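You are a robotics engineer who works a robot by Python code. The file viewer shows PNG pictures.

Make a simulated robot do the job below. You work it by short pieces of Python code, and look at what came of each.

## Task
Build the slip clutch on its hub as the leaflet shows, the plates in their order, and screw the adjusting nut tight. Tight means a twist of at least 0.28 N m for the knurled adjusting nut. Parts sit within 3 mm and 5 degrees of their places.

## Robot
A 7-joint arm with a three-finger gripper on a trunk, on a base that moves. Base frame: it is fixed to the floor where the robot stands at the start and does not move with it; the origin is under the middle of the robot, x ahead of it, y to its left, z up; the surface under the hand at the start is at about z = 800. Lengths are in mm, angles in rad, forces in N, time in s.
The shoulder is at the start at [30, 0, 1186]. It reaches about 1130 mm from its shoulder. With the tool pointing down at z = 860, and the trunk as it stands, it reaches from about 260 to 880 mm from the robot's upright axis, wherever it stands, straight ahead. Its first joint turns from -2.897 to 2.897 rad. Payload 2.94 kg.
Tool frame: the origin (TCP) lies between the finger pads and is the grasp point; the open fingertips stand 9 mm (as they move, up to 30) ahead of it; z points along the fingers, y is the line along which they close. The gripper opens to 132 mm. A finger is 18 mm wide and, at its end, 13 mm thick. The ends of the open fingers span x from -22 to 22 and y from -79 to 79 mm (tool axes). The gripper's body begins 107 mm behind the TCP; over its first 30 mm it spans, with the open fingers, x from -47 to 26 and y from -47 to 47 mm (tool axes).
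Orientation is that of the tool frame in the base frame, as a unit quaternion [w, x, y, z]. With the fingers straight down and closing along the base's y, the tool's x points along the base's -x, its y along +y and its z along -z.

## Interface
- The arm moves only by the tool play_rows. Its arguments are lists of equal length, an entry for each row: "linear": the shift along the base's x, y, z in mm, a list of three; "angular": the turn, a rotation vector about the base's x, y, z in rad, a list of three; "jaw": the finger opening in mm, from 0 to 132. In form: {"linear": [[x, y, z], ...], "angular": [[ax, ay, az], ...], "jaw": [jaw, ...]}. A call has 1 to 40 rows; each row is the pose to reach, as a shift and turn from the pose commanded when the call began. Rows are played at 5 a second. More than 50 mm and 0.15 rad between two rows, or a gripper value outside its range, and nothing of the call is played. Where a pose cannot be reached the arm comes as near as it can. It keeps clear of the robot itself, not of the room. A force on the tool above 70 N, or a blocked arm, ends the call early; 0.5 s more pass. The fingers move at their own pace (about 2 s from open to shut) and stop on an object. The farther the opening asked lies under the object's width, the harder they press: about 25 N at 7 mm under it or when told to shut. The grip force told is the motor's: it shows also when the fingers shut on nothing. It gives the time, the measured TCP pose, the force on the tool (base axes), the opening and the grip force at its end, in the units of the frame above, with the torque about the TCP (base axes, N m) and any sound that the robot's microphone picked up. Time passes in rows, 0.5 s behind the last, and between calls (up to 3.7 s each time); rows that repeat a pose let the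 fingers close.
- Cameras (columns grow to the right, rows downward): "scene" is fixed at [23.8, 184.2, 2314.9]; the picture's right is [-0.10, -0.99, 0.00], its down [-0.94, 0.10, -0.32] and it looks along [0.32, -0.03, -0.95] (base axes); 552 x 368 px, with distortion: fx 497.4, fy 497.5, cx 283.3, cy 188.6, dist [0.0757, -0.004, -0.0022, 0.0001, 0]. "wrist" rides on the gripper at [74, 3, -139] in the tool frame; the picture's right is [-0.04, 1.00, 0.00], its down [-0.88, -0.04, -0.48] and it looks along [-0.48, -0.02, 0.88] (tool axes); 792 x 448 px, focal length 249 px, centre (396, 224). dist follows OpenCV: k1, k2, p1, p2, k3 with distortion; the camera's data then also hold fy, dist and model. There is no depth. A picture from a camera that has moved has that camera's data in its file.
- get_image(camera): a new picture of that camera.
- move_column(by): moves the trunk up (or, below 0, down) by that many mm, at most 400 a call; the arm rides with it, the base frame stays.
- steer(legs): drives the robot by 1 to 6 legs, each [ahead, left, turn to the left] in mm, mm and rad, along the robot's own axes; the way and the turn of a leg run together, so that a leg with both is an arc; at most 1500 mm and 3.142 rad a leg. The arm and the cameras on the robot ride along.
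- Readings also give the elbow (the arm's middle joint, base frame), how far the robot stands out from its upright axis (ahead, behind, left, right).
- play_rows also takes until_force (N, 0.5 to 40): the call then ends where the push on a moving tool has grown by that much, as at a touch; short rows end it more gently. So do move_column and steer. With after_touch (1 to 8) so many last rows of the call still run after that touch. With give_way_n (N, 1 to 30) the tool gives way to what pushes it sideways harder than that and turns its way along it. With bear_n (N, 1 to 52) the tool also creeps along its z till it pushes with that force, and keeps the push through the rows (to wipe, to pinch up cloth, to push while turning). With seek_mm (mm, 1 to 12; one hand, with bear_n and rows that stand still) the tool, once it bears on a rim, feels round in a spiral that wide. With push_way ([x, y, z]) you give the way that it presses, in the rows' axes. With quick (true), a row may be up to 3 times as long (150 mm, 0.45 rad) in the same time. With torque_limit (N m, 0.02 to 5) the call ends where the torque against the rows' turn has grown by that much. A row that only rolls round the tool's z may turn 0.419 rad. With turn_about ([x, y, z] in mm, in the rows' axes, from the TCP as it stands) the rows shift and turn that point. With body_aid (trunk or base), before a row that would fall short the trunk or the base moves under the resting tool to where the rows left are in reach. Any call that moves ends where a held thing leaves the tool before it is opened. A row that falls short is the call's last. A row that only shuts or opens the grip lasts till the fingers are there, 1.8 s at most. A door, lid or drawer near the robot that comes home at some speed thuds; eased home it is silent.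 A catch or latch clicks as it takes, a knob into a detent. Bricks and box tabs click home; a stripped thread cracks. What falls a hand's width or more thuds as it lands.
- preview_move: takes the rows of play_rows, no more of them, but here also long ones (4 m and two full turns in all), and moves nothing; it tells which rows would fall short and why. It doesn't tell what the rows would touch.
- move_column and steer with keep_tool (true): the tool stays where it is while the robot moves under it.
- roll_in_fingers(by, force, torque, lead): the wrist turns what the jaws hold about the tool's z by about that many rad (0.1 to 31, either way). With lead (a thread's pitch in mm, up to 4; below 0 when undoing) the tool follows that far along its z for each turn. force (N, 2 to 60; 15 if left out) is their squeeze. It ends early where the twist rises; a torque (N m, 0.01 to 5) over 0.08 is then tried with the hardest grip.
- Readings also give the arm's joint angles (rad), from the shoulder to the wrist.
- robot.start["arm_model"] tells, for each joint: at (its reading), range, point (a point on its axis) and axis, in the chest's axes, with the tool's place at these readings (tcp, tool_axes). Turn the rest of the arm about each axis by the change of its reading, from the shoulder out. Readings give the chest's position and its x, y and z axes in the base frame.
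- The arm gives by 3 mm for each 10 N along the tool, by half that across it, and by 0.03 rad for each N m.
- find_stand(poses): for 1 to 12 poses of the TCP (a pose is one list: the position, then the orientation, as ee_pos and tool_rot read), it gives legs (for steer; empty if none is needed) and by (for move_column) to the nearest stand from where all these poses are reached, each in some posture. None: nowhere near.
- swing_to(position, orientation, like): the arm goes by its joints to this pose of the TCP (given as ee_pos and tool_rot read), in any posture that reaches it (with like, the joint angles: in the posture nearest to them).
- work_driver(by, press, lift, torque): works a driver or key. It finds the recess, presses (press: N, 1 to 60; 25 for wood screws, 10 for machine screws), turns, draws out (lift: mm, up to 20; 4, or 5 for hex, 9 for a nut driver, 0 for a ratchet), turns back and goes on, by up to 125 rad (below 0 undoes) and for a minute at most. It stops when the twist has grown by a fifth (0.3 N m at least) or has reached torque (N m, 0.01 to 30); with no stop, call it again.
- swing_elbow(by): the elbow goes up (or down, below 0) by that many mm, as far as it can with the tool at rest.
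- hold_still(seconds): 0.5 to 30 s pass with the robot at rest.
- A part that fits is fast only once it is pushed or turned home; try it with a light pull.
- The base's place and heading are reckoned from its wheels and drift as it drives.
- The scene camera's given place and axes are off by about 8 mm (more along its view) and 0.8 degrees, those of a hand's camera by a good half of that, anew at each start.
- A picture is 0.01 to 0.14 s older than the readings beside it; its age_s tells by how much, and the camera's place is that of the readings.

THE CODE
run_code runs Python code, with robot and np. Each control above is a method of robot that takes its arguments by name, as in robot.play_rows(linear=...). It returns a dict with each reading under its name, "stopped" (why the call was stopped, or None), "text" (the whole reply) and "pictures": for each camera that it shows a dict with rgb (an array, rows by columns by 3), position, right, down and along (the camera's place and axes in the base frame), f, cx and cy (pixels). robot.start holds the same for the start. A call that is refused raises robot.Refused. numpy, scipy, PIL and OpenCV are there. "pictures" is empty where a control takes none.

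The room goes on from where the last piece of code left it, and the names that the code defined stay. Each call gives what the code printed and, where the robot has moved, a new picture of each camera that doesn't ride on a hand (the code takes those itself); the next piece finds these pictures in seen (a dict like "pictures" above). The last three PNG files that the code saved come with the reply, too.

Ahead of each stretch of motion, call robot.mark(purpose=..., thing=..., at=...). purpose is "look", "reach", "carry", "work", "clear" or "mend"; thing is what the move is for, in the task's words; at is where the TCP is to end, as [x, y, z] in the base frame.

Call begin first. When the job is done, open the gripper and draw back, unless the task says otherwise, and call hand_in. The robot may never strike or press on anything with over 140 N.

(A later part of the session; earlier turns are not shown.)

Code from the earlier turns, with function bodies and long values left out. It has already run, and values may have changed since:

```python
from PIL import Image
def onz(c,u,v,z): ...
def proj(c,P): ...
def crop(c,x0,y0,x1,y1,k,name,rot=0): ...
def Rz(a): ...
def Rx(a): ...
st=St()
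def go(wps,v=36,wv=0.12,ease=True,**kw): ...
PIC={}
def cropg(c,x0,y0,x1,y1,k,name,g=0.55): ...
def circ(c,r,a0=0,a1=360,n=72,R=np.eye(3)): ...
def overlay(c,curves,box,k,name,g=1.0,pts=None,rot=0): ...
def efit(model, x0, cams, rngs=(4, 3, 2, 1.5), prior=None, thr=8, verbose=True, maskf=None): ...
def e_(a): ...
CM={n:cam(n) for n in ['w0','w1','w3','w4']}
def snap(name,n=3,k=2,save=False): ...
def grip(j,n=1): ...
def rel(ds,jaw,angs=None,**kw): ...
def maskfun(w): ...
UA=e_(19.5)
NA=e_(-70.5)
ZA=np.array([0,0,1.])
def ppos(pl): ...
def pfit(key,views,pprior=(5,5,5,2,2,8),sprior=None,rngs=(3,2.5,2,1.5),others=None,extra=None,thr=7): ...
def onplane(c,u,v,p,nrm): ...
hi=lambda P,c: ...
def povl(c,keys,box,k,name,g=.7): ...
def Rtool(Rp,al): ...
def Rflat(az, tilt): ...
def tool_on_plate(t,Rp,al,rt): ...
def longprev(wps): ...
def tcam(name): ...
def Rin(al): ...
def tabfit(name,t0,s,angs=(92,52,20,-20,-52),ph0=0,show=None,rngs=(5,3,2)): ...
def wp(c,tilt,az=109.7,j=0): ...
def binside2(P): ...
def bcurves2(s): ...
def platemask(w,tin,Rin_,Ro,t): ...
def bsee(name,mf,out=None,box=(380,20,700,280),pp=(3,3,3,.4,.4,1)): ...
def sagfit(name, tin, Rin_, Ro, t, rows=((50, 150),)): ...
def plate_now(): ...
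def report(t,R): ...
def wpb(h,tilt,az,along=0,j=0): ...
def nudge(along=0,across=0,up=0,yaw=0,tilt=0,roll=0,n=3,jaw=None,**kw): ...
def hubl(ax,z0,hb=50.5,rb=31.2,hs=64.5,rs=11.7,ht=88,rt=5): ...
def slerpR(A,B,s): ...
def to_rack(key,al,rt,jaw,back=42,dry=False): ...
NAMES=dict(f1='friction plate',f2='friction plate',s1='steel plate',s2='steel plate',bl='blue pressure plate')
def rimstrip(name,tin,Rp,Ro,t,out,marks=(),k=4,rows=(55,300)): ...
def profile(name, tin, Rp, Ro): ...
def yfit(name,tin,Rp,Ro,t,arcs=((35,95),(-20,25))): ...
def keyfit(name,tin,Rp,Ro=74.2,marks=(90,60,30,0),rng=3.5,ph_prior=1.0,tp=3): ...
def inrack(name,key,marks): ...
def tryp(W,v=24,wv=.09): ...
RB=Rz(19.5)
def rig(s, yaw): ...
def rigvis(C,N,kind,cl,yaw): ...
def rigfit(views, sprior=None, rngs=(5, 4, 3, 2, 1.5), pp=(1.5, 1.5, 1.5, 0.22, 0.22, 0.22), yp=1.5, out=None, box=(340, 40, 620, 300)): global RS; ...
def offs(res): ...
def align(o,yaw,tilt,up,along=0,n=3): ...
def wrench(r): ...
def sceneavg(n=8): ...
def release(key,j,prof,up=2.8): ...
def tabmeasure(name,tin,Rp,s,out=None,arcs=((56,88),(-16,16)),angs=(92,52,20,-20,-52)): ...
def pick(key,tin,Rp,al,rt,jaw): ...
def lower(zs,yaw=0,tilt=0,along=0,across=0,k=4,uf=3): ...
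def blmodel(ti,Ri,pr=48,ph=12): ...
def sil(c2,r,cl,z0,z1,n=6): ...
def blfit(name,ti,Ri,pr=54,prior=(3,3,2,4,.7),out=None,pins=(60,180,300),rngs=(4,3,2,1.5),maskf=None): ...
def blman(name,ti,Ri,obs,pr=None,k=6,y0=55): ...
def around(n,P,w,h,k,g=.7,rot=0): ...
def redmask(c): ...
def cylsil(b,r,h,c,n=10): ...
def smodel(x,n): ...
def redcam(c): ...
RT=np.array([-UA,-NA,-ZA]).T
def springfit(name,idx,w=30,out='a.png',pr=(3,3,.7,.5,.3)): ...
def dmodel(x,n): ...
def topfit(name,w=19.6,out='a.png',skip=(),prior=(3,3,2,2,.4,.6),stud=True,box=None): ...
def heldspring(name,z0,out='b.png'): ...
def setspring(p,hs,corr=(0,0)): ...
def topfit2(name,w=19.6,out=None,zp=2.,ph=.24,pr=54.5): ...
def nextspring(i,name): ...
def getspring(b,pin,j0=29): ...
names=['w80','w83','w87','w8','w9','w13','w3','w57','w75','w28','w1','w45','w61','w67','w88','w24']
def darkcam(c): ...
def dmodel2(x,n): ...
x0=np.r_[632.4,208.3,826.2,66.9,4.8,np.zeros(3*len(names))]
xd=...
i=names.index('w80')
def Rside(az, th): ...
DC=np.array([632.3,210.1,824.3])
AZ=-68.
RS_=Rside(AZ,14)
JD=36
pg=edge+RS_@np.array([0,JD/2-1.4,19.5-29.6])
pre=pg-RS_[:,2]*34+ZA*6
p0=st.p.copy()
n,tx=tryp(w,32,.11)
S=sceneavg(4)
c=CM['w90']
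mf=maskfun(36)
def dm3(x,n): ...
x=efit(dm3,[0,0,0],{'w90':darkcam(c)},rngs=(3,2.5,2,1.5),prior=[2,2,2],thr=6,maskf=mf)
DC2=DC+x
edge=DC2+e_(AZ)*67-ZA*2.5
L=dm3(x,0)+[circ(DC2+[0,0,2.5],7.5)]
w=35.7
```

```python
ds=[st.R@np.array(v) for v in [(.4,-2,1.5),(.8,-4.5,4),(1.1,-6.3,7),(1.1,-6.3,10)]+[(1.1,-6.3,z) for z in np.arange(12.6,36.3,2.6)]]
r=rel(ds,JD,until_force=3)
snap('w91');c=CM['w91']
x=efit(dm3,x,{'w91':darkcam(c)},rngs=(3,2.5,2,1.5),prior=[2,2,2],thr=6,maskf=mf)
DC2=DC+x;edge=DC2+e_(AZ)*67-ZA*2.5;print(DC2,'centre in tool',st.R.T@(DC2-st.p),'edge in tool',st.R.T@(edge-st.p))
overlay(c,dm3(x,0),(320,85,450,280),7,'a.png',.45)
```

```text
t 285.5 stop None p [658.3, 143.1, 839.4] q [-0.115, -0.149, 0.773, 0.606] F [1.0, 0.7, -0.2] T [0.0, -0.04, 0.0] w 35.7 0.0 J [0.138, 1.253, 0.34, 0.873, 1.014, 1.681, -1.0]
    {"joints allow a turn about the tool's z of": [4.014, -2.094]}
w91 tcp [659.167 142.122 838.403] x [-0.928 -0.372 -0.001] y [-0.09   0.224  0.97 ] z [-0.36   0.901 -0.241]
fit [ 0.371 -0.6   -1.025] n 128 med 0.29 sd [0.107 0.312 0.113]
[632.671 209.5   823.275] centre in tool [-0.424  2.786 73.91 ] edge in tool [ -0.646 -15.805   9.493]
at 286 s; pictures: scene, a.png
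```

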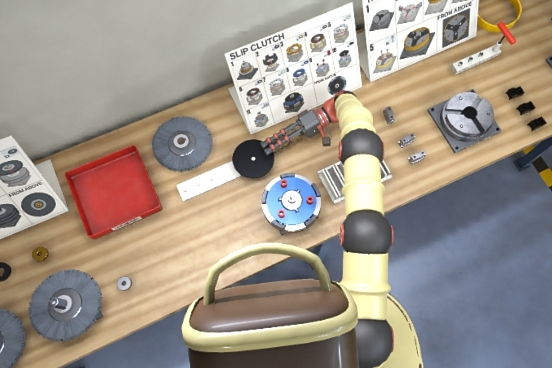

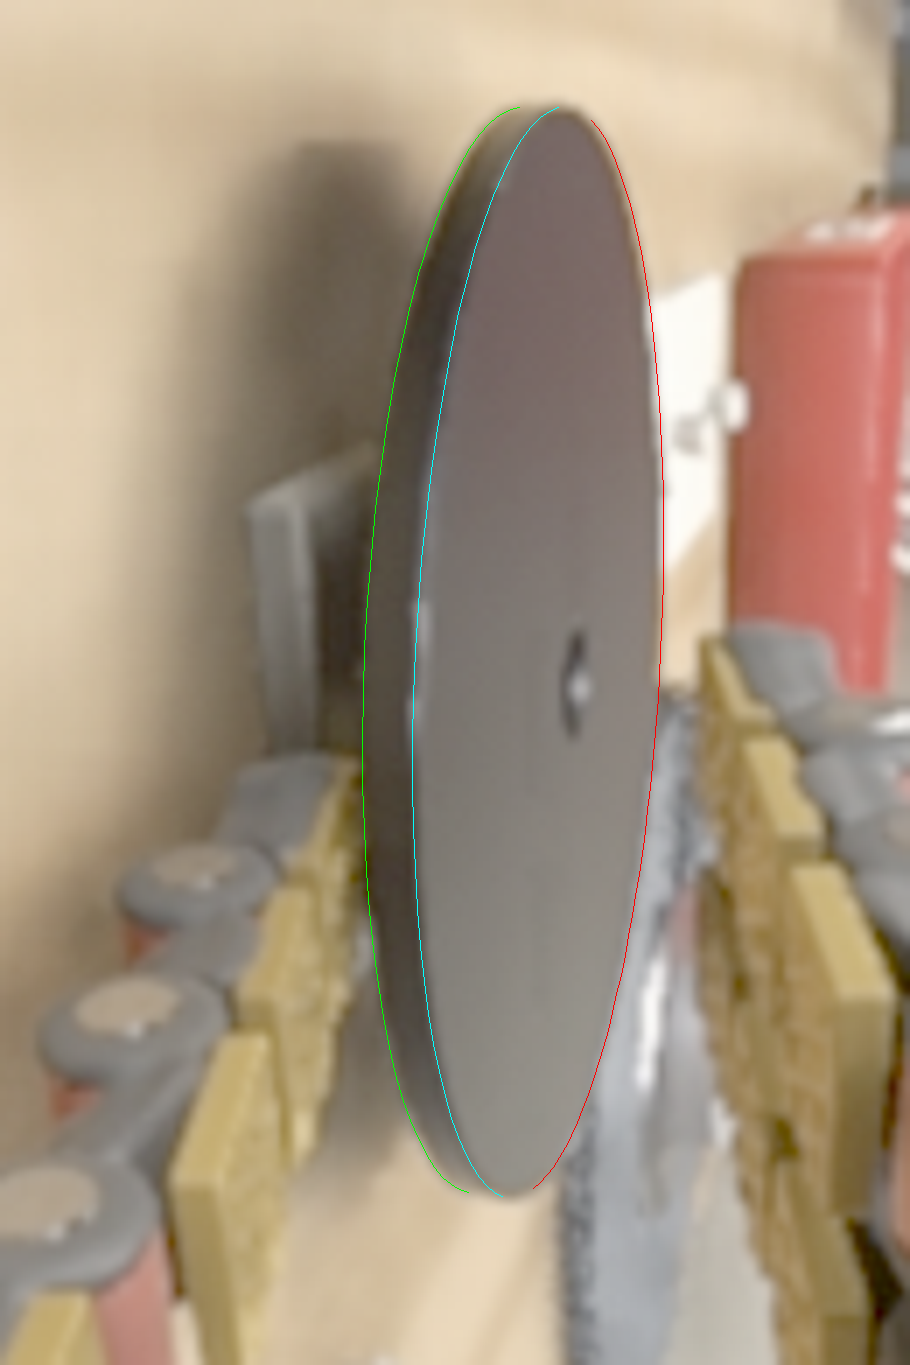

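```python
r=rel([[0,0,z] for z in (0,0,.5,1.5,3,4.5,5,5,5)],[31,25,19,13,7,0,0,0,0])
robot.mark(purpose='carry',thing=NAMES['dk'],at=[495,38,922])
r=rel([[0,0,z] for z in (1.5,4,8,13,19,25)],0,until_force=10)
snap('w92',save=True)
```

```text
t 288.3 stop None p [657.9, 144.0, 844.7] q [-0.118, -0.148, 0.77, 0.609] F [-1.1, 2.3, 2.7] T [0.38, 0.18, 0.02] w 6.1 25.0 J [0.136, 1.251, 0.337, 0.873, 1.019, 1.693, -0.993]
    {'mean force': [-0.69, 2.38, 2.49], "joints allow a turn about the tool's z of": [4.014, -2.094]}
t 290.0 stop None p [658.6, 143.0, 869.8] q [-0.115, -0.15, 0.774, 0.604] F [-0.4, 0.3, -6.3] T [-0.46, -0.2, 0.03] w 6.1 24.9 J [0.138, 1.178, 0.354, 0.925, 1.012, 1.681, -0.995]
    {"joints allow a turn about the tool's z of": [4.014, -2.094]}
w92 tcp [657.959 142.552 869.452] x [-0.928 -0.371 -0.001] y [-0.092  0.228  0.969] z [-0.36   0.9   -0.246]
at 290 s; pictures: scene, w92.png
```

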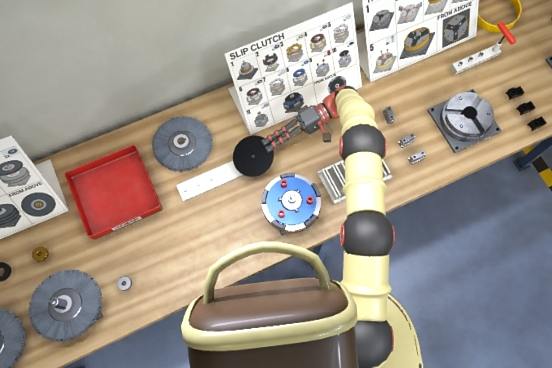

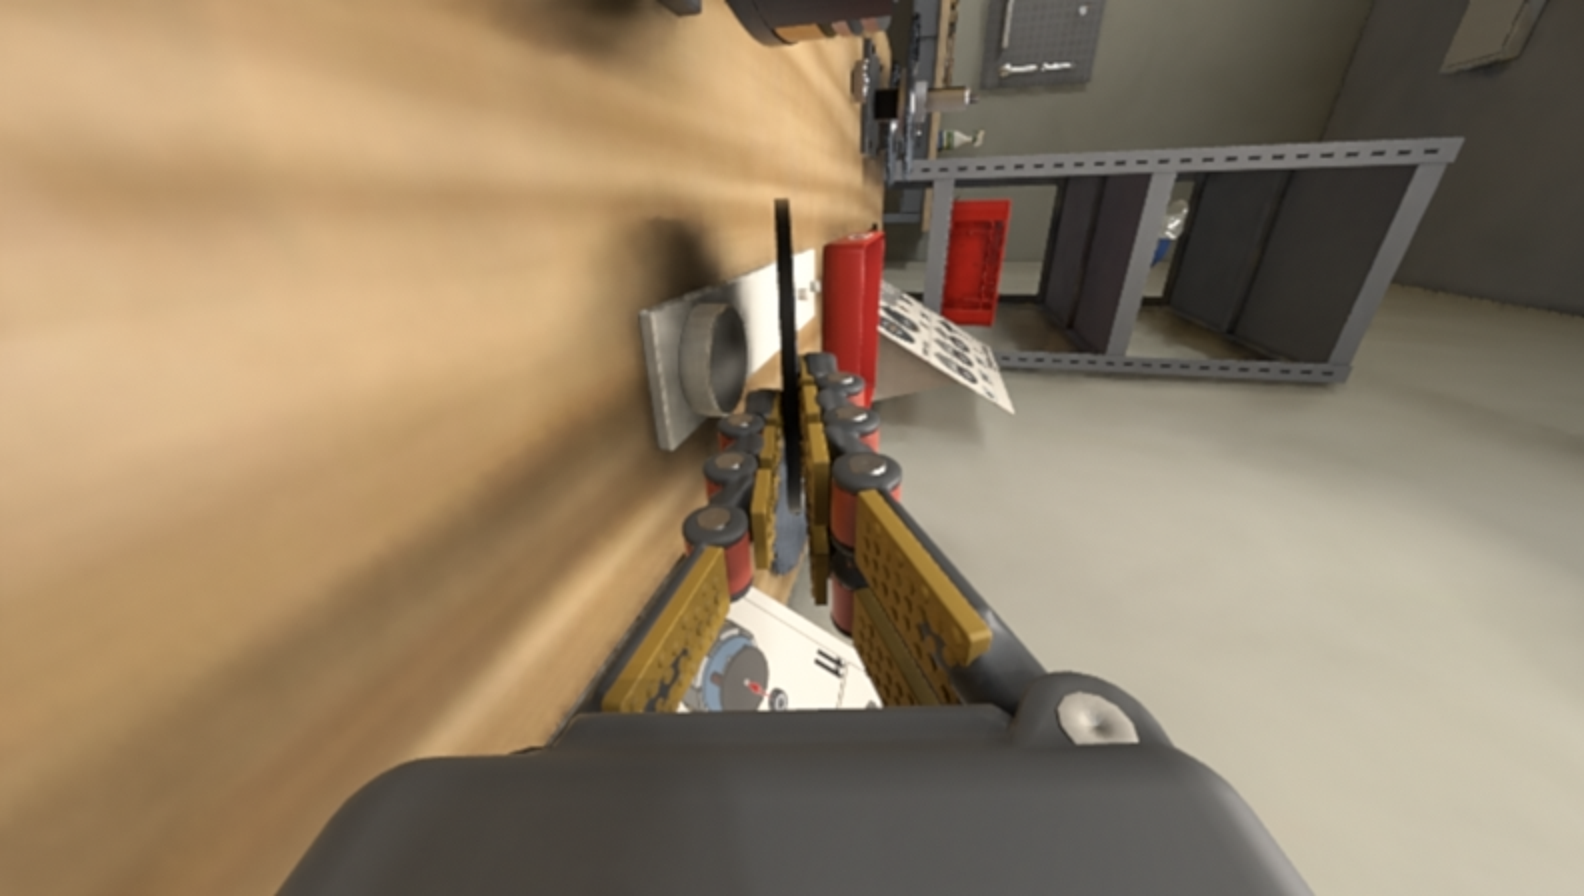

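```python
RDK=np.array([[0,0,-1.],[1,0,0],[0,-1,0]]).T*1.;RDK=np.array([[0,0,-1.],[-1,0,0],[0,1,0]]).T;print(np.linalg.det(RDK))   # disc x toward the hand, z along tool +y
def discmeasure(name,tin,Rp,out='t.png'):
    c=darkcam(tcam(name))
    def model(x,n):
        R=Rx(x[3])@Rz(x[4])@Rp;t=tin+x[:3];cl=R.T@(c['position']-t)
        L=[C@R.T+t for C in sil(np.zeros(3),67,cl,-1.5,1.5,8)]
        for z in(-x[5]/2,x[5]/2):
            sgn=np.sign(cl[2]-z)*np.sign(z)
            L.append(circ([0,0,z],67,-85,-28,25)@R.T+t if sgn<0 else circ([0,0,z],67,-165,-105,25)@R.T+t)
            L.append(circ([0,0,z],67,8,40,12)@R.T+t if sgn<0 else circ([0,0,z],67,60,110,12)@R.T+t)
        return L
    x=efit(model,[0,0,0,0,0,5],{name:c},rngs=(3,2.5,2,1.5),prior=[3,2,4,1.5,.5,.2],thr=5)
    R=Rx(x[3])@Rz(x[4])@Rp;t=tin+x[:3]
    overlay(tcam(name),model(x,0),(372,85,420,270),8,out,.6);print(t)
    return t,R
ti,Ri=discmeasure('w92',np.array([-.5,-1,76.]),Rx(1.2)@RDK)
print(Ri)
```

```text
1.0
fit [ 0.822 -0.883 -0.544  0.605 -0.147  5.118] n 95 med 0.12 sd [0.08  0.188 0.22  0.192 0.087 0.071]
[ 0.322 -1.883 75.456]
[[ 0.    -1.     0.003]
 [ 0.032  0.003  1.   ]
 [-1.     0.     0.032]]
at 290 s; pictures: t.png
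```

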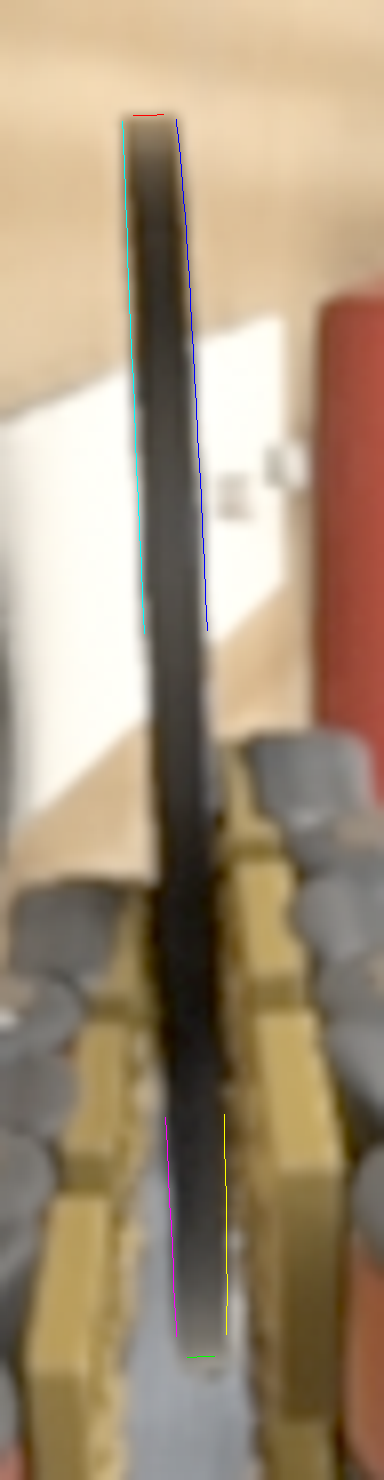

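```python
inh=(ti.copy(),Ri.copy())
def dwp(c,az,th): 
    R=Rside(az,th);return (np.array(c,float)-R@inh[0],R,0)
c0,_=plate_now();print(c0)
W=[dwp([622,205,895],-67,10),dwp([575,176,955],-64,3),dwp([490,124,965],-61,-.5),dwp([459,105.5,960],-60,-1),dwp([457,104.3,949],-60,-1)]
n,tx=tryp(W,22,.08);print(n,tx);assert 'every' in tx
r=go(W,v=22,wv=.08)
snap('w93',save=True)
ti,Ri=discmeasure('w93',inh[0],inh[1]);inh=(ti,Ri);print(plate_now())
S=sceneavg();crop(S,262,164,322,224,18,'s.png')
```

```text
[630.684 209.911 849.055]
14 every row is in reach
t 293.4 stop None p [495.0, 38.8, 950.8] q [-0.184, -0.18, 0.677, 0.69] F [-0.4, -0.5, -7.5] T [-0.46, -0.27, 0.01] w 6.1 25.0 J [0.316, 0.927, 0.525, 1.236, 0.792, 1.916, -1.257]
    {"joints allow a turn about the tool's z of": [4.189, -1.745]}
w93 tcp [494.65   38.215 949.128] x [-0.867 -0.499  0.003] y [ 0.012 -0.015  1.   ] z [-0.498  0.867  0.019]
fit [ 0.043  0.067 -1.335 -0.091 -0.154  4.939] n 93 med 0.09 sd [0.087 0.154 0.232 0.166 0.077 0.07 ]
[ 0.365 -1.816 74.121]
(array([457.371, 102.305, 948.719]), array([[ 0.498,  0.867, -0.007],
       [-0.867,  0.498,  0.008],
       [ 0.011,  0.002,  1.   ]]))
at 293 s; pictures: scene, w93.png, t.png, s.png
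```

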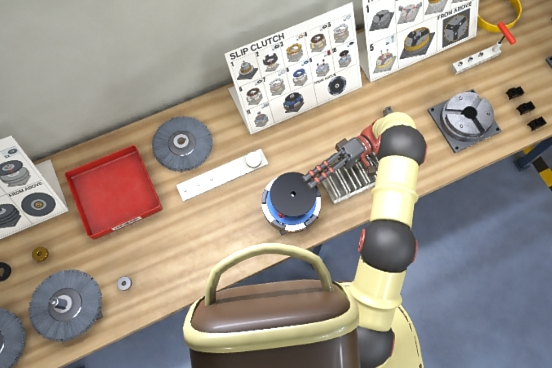

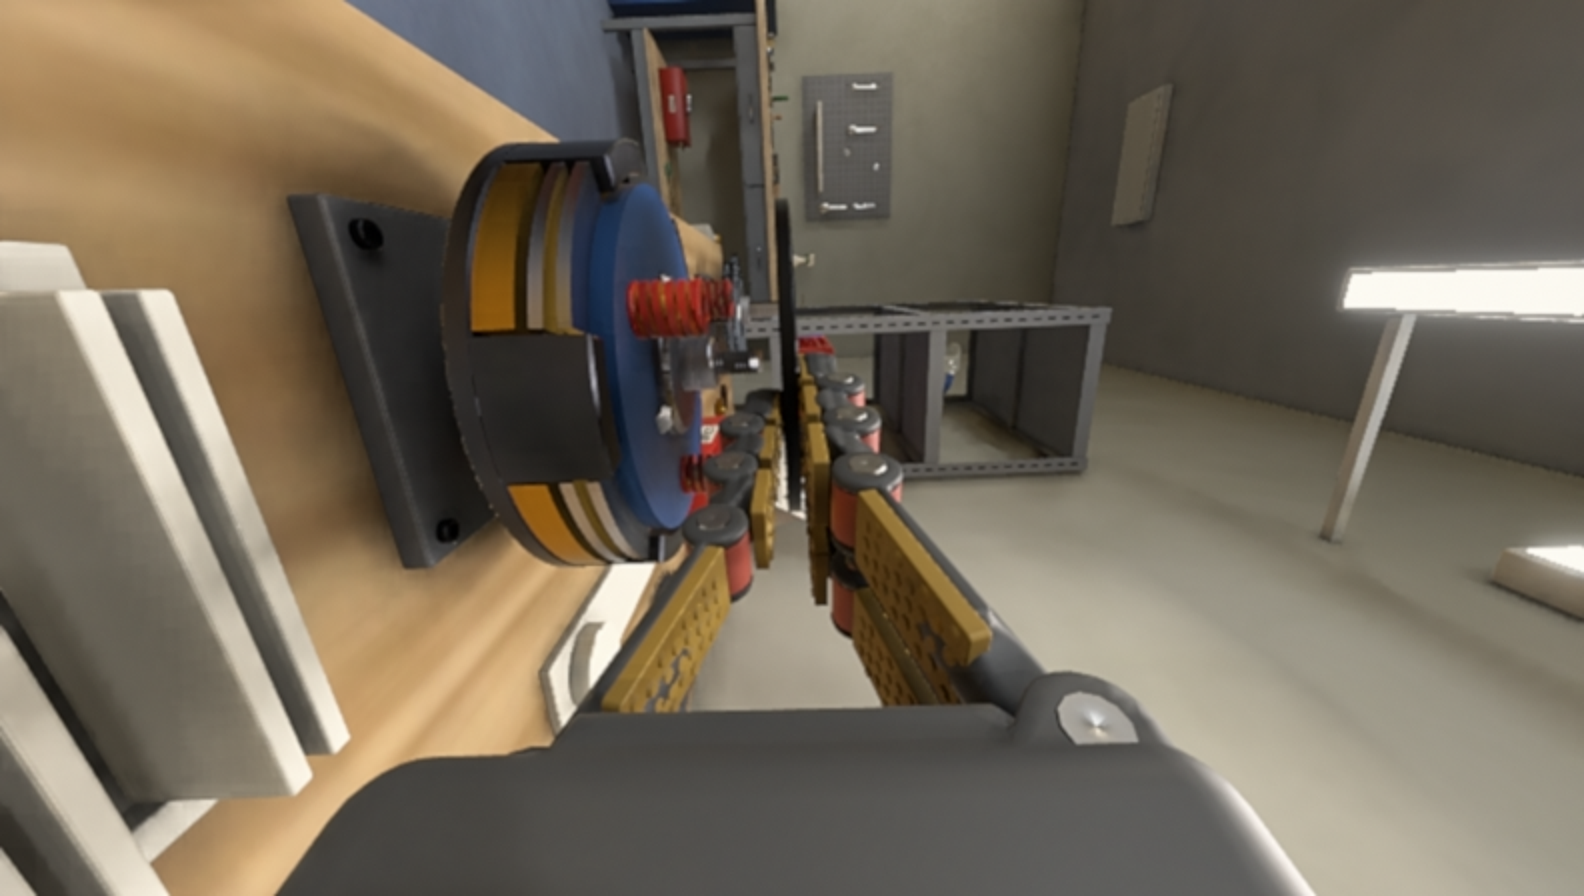

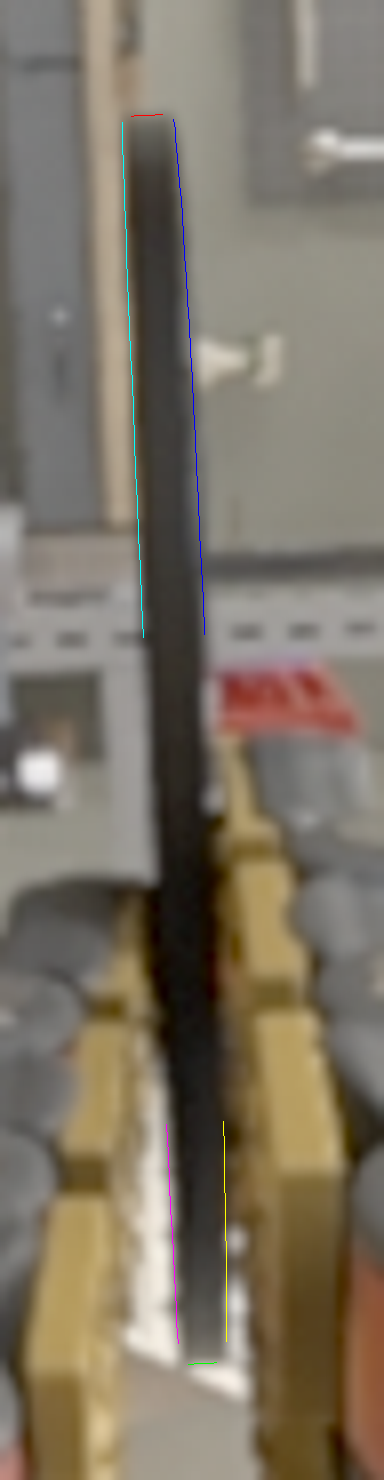

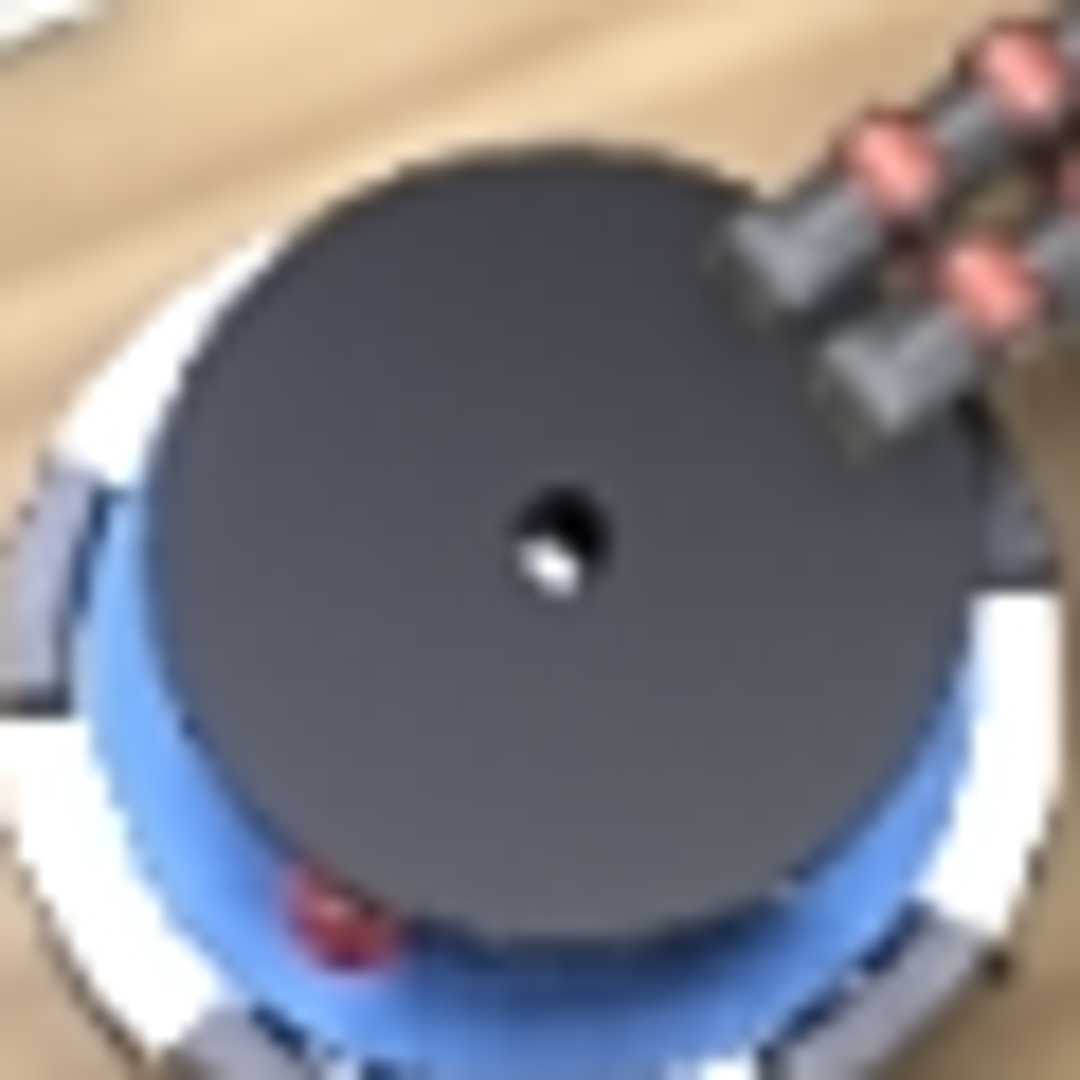

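```python
S0=dict(robot.start['pictures']['scene'])
crop(S0,262,164,322,224,14,'a.png')
def m0(x,n): return [circ([x[0],x[1],900.5],x[2],0,355,60)]
p=onz(S0,291.4,199.2,900.5);print(p)
def mS(x,n): 
    b=np.array([x[0],x[1],948.7]);return [circ(b+[0,0,3],x[2],-20,80,40),circ(b-[0,0,3],x[2],110,275,60)]
xs_=efit(mS,[p[0],p[1]-2,67],{'s':darkcam(S)},rngs=(3,2,1.5),prior=[5,5,1],thr=6)
def mB(x,n): return [circ([x[0],x[1],895],74.4,85,255,60)]
xb=efit(mB,[p[0],p[1]],{'s':S},rngs=(2,1.5,1.2),prior=[5,5],thr=6)
overlay(S,mS(xs_,0)+mB(xb,0)+[circ([p[0],p[1],938.5],6)],(262,164,322,230),18,'s.png')
res=rigfit([('w93',platemask(6.1,inh[0],inh[1],67,6),45,73.3)],out='r.png',box=(130,50,410,300))
t,R,yw=res[-1];Rw=R@RB.T
for z in (88,):
    q=t+Rw@[0,0,z];print('stud top',q,'in tool',st.R.T@(q-st.p),'disc',inh[0])
overlay(CM['w93'],[circ(t+Rw@[0,0,z],r) for z,r in((88,6),(66,6),(66,11.5),(50,11.5))],(320,150,400,215),16,'b.png',.6)
```

```text
[469.599 113.813 900.5  ]
fit [471.183 110.189  67.159] n 100 med 0.21 sd [0.255 0.276 0.173]
fit [467.866 115.097] n 60 med 0.16 sd [0.278 0.242]
w93 hub seen [455.77  105.355 851.254] rot [-0.27   0.172  0.079] basket yaw 73.6 n 156 sd [0.13 0.24 0.24]
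med px 0.3
stud top [456.034 105.769 939.253] in tool [ -0.23  -11.349  77.611] disc [ 0.365 -1.816 74.121]
at 293 s; pictures: s.png, r.png, b.png
```

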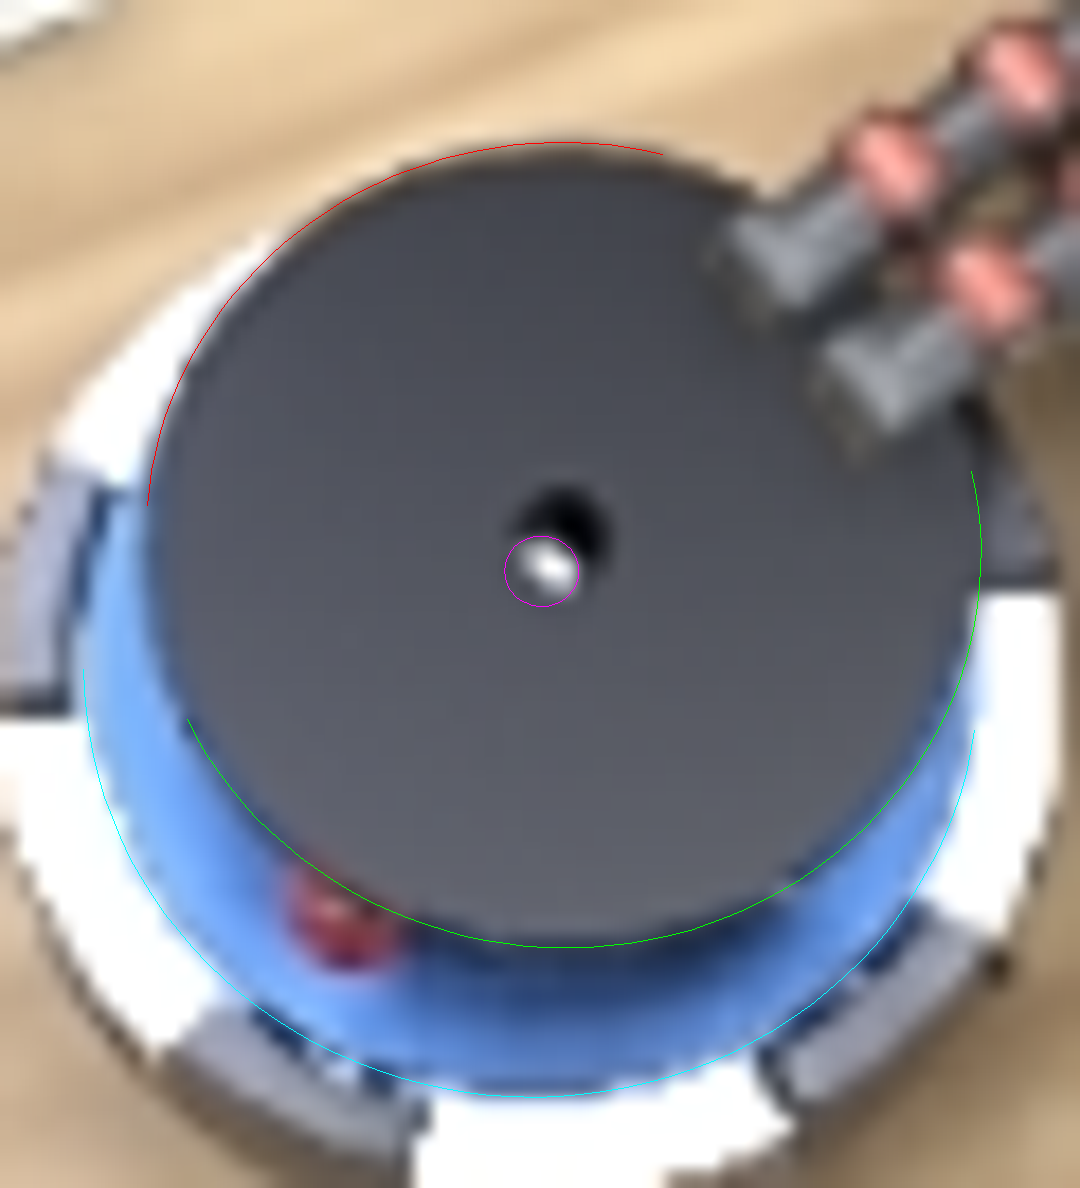

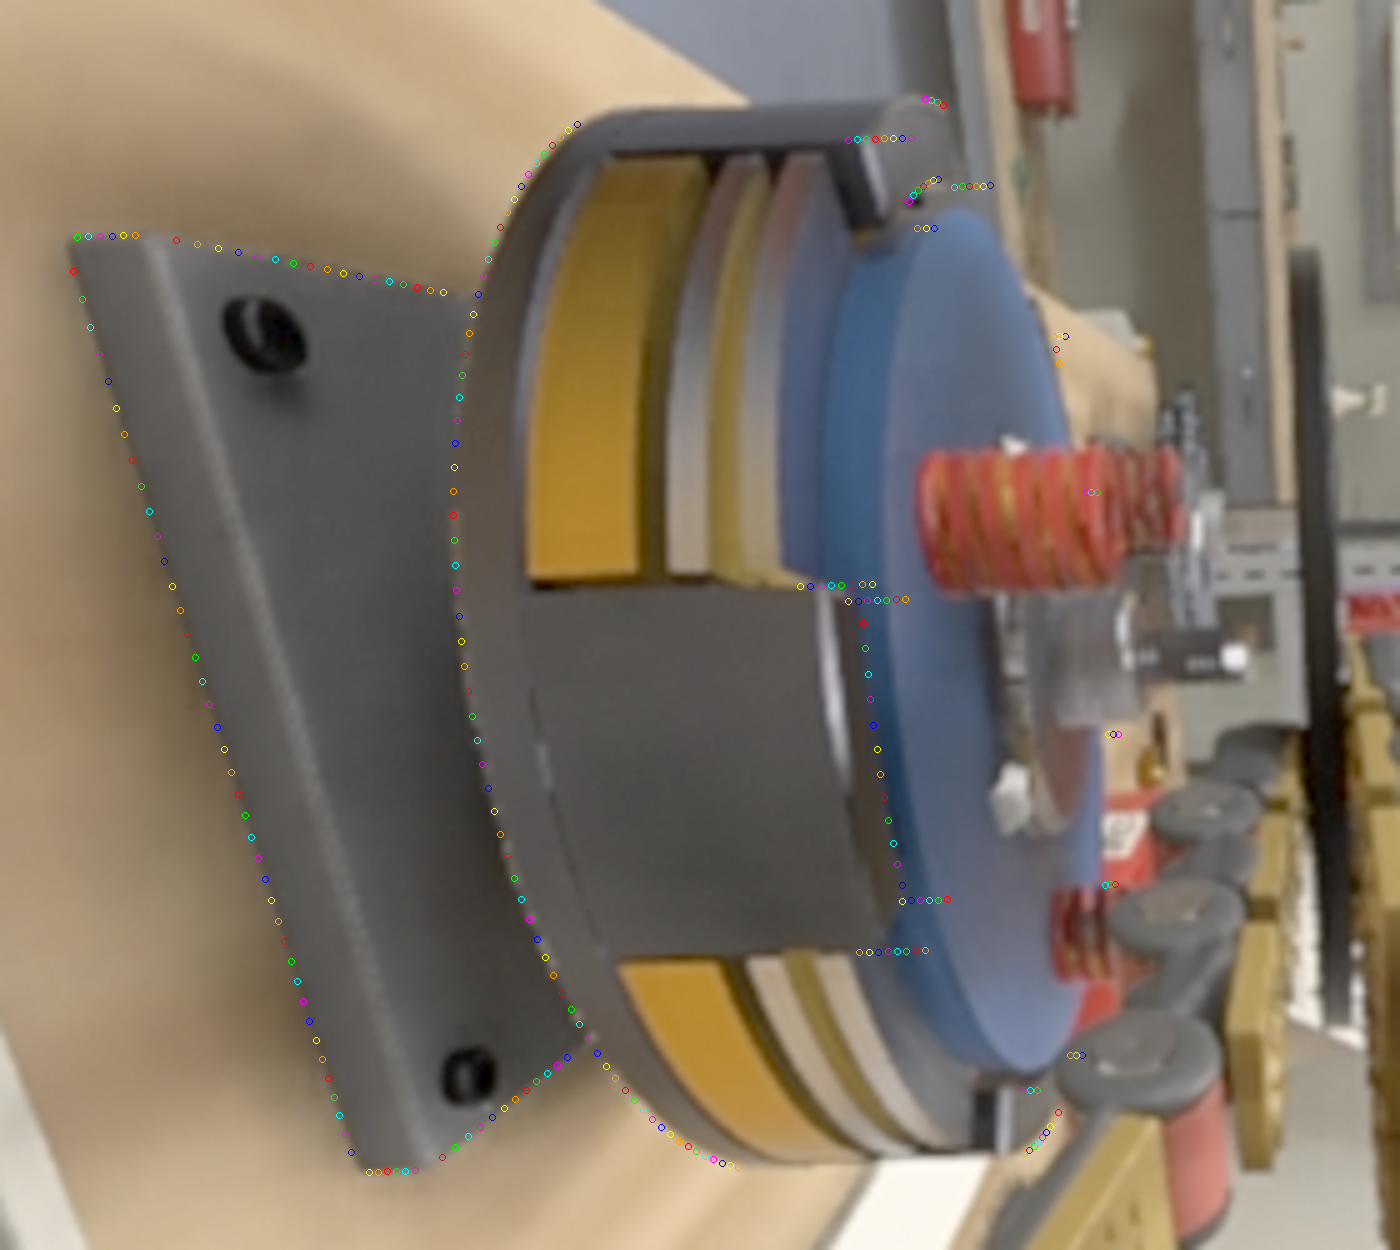

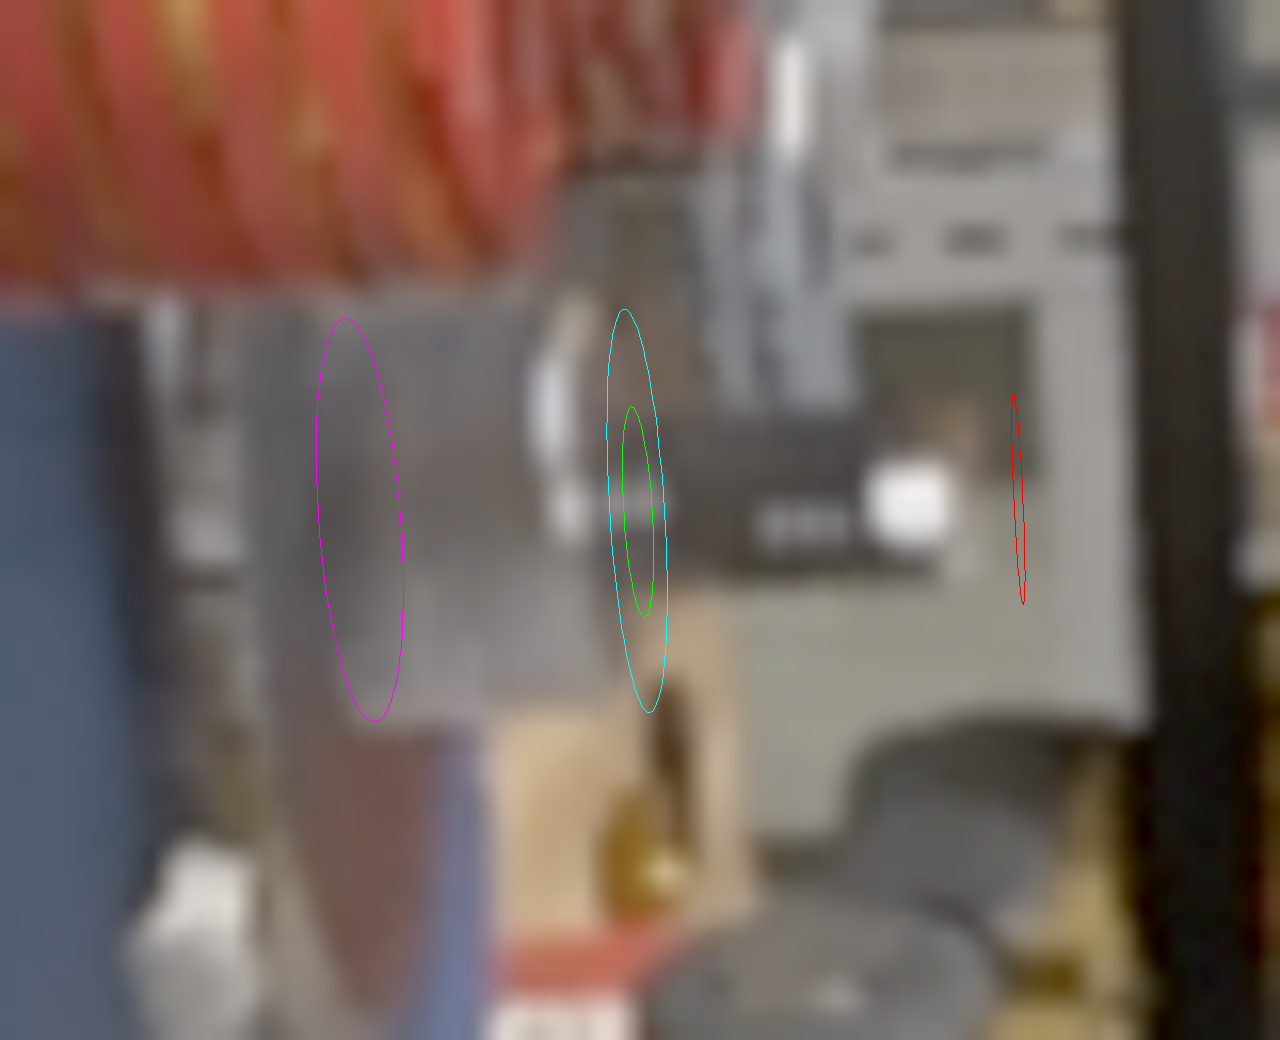

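```python
d=st.R@np.array([.3,0,3.8]);d[2]=0
zs=np.r_[.5,1.5,3.5,6,8,10,12,14.5,17,19.5,22,24,25.5,27,28.5,30];f=np.minimum(1,(np.arange(len(zs))+1)/3)
r=rel([d*s-ZA*z for s,z in zip(f,zs)],0,until_force=3.5)
snap('w94',save=False);print(plate_now()[0])
cropg(CM['w94'],290,80,450,290,7,'c.png',.6)
S=sceneavg();crop(S,262,168,322,228,16,'s.png')
```

```text
t 297.2 stop stopped in row 16: the force on the tool changed by as much as was asked; the commanded pose now lies on the row's line, as far along as the tool got p [494.1, 40.8, 923.2] q [-0.184, -0.179, 0.675, 0.692] F [-0.5, 0.3, -5.2] T [-0.28, -0.21, 0.01] w 6.1 24.5 J [0.312, 0.981, 0.531, 1.203, 0.792, 1.904, -1.272]
    {"joints allow a turn about the tool's z of": [4.189, -1.745], 'stopped in row 16': "the force on the tool changed by as much as was asked; the commanded pose now lies on the row's line, as far along as the tool got"}
w94 tcp [493.187  41.119 923.82 ] x [-0.867 -0.498  0.002] y [ 0.015 -0.021  1.   ] z [-0.498  0.867  0.025]
[455.924 105.219 923.862]
at 297 s; pictures: scene, c.png, s.png
```

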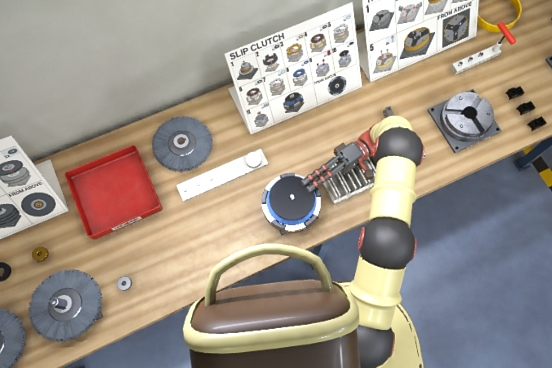

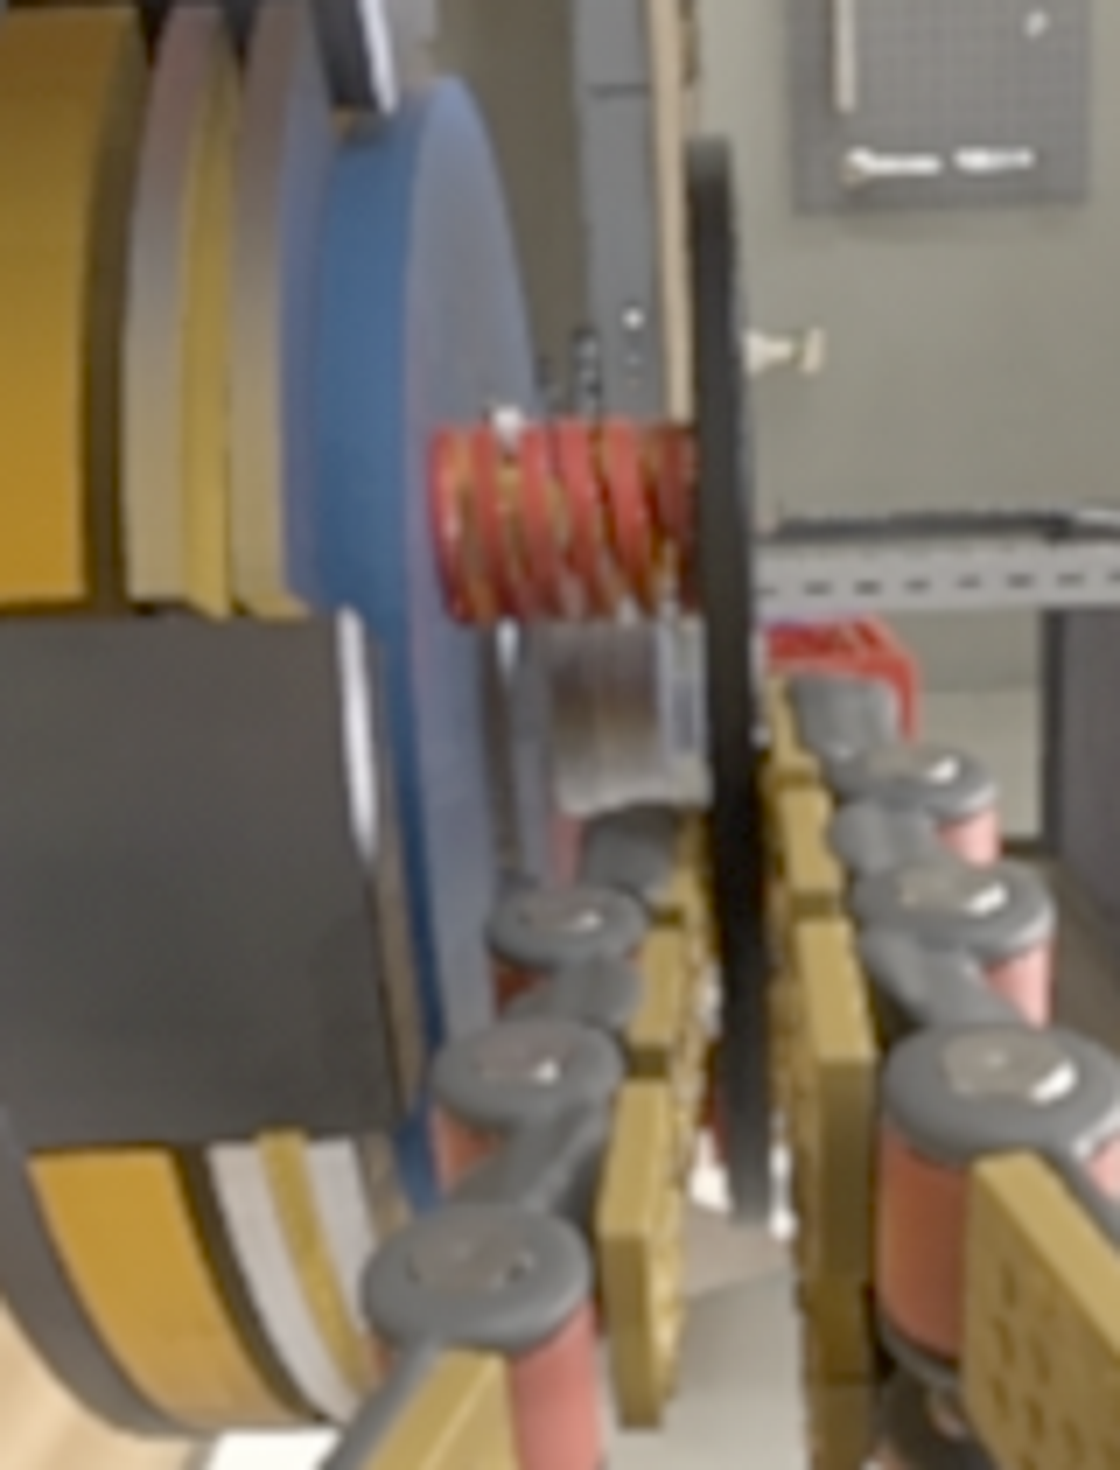

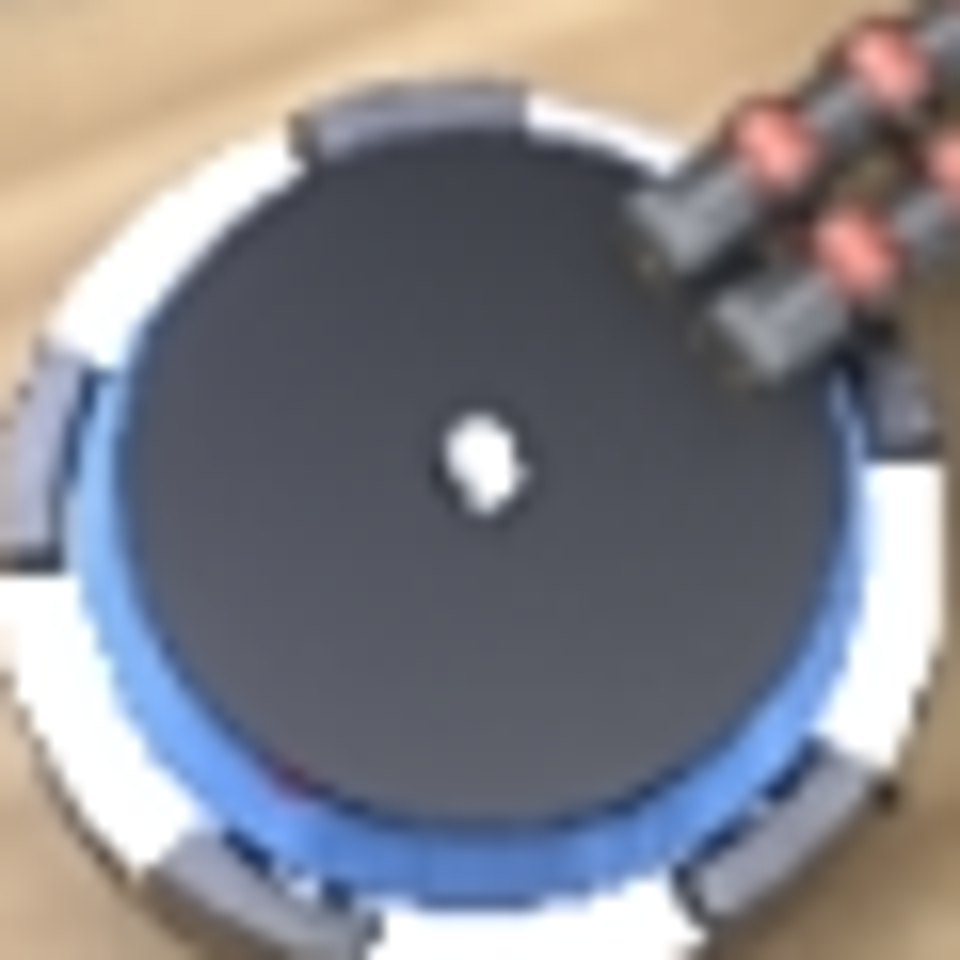

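```python
NT=np.array([285,632,808.])
L=[]
for n,c in CM.items():
    d=NT-c['position'];u=proj(c,NT[None])[0]
    if d@c['along']>0 and 10<u[0]<782 and 10<u[1]<400: L.append((round(np.linalg.norm(d)),n,round(np.degrees(np.arcsin(-d[2]/np.linalg.norm(d)))),np.round(u)))
L.sort(key=lambda a:a[0]);print(L)
ns=[l[1] for l in L[:9]]
ims=[around(n,NT,25,20,10,g=.8) for n in ns]
while len(ims)<9: ims.append(ims[0]*0)
Image.fromarray(np.vstack([np.hstack(ims[i:i+3]) for i in(0,3,6)])).save('a.png')
crop(S,10,225,170,345,8,'s.png')
crop(CM['w80'],95,270,215,375,10,'b.png',180)
```

```text
[(259, 'w7', 44, array([678., 116.])), (261, 'w5', 43, array([681., 115.])), (280, 'w6', 47, array([641., 114.])), (300, 'w4', 52, array([610., 113.])), (353, 'w9', 28, array([665., 309.])), (355, 'w13', 28, array([664., 309.])), (356, 'w14', 28, array([663., 309.])), (357, 'w12', 28, array([665., 310.])), (359, 'w15', 29, array([659., 307.])), (364, 'w10', 31, array([646., 293.])), (364, 'w11', 31, array([649., 296.])), (375, 'w8', 34, array([627., 280.])), (611, 'w88', 32, array([778., 175.])), (712, 'w0', 50, array([651.,  39.])), (742, 'w91', 5, array([441.,  43.])), (744, 'w92', 8, array([430.,  45.])), (775, 'w90', 6, array([436.,  44.])), (792, 'w94', 8, array([354., 161.])), (799, 'w93', 10, array([347., 161.]))]
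at 297 s; pictures: a.png, s.png, b.png
```

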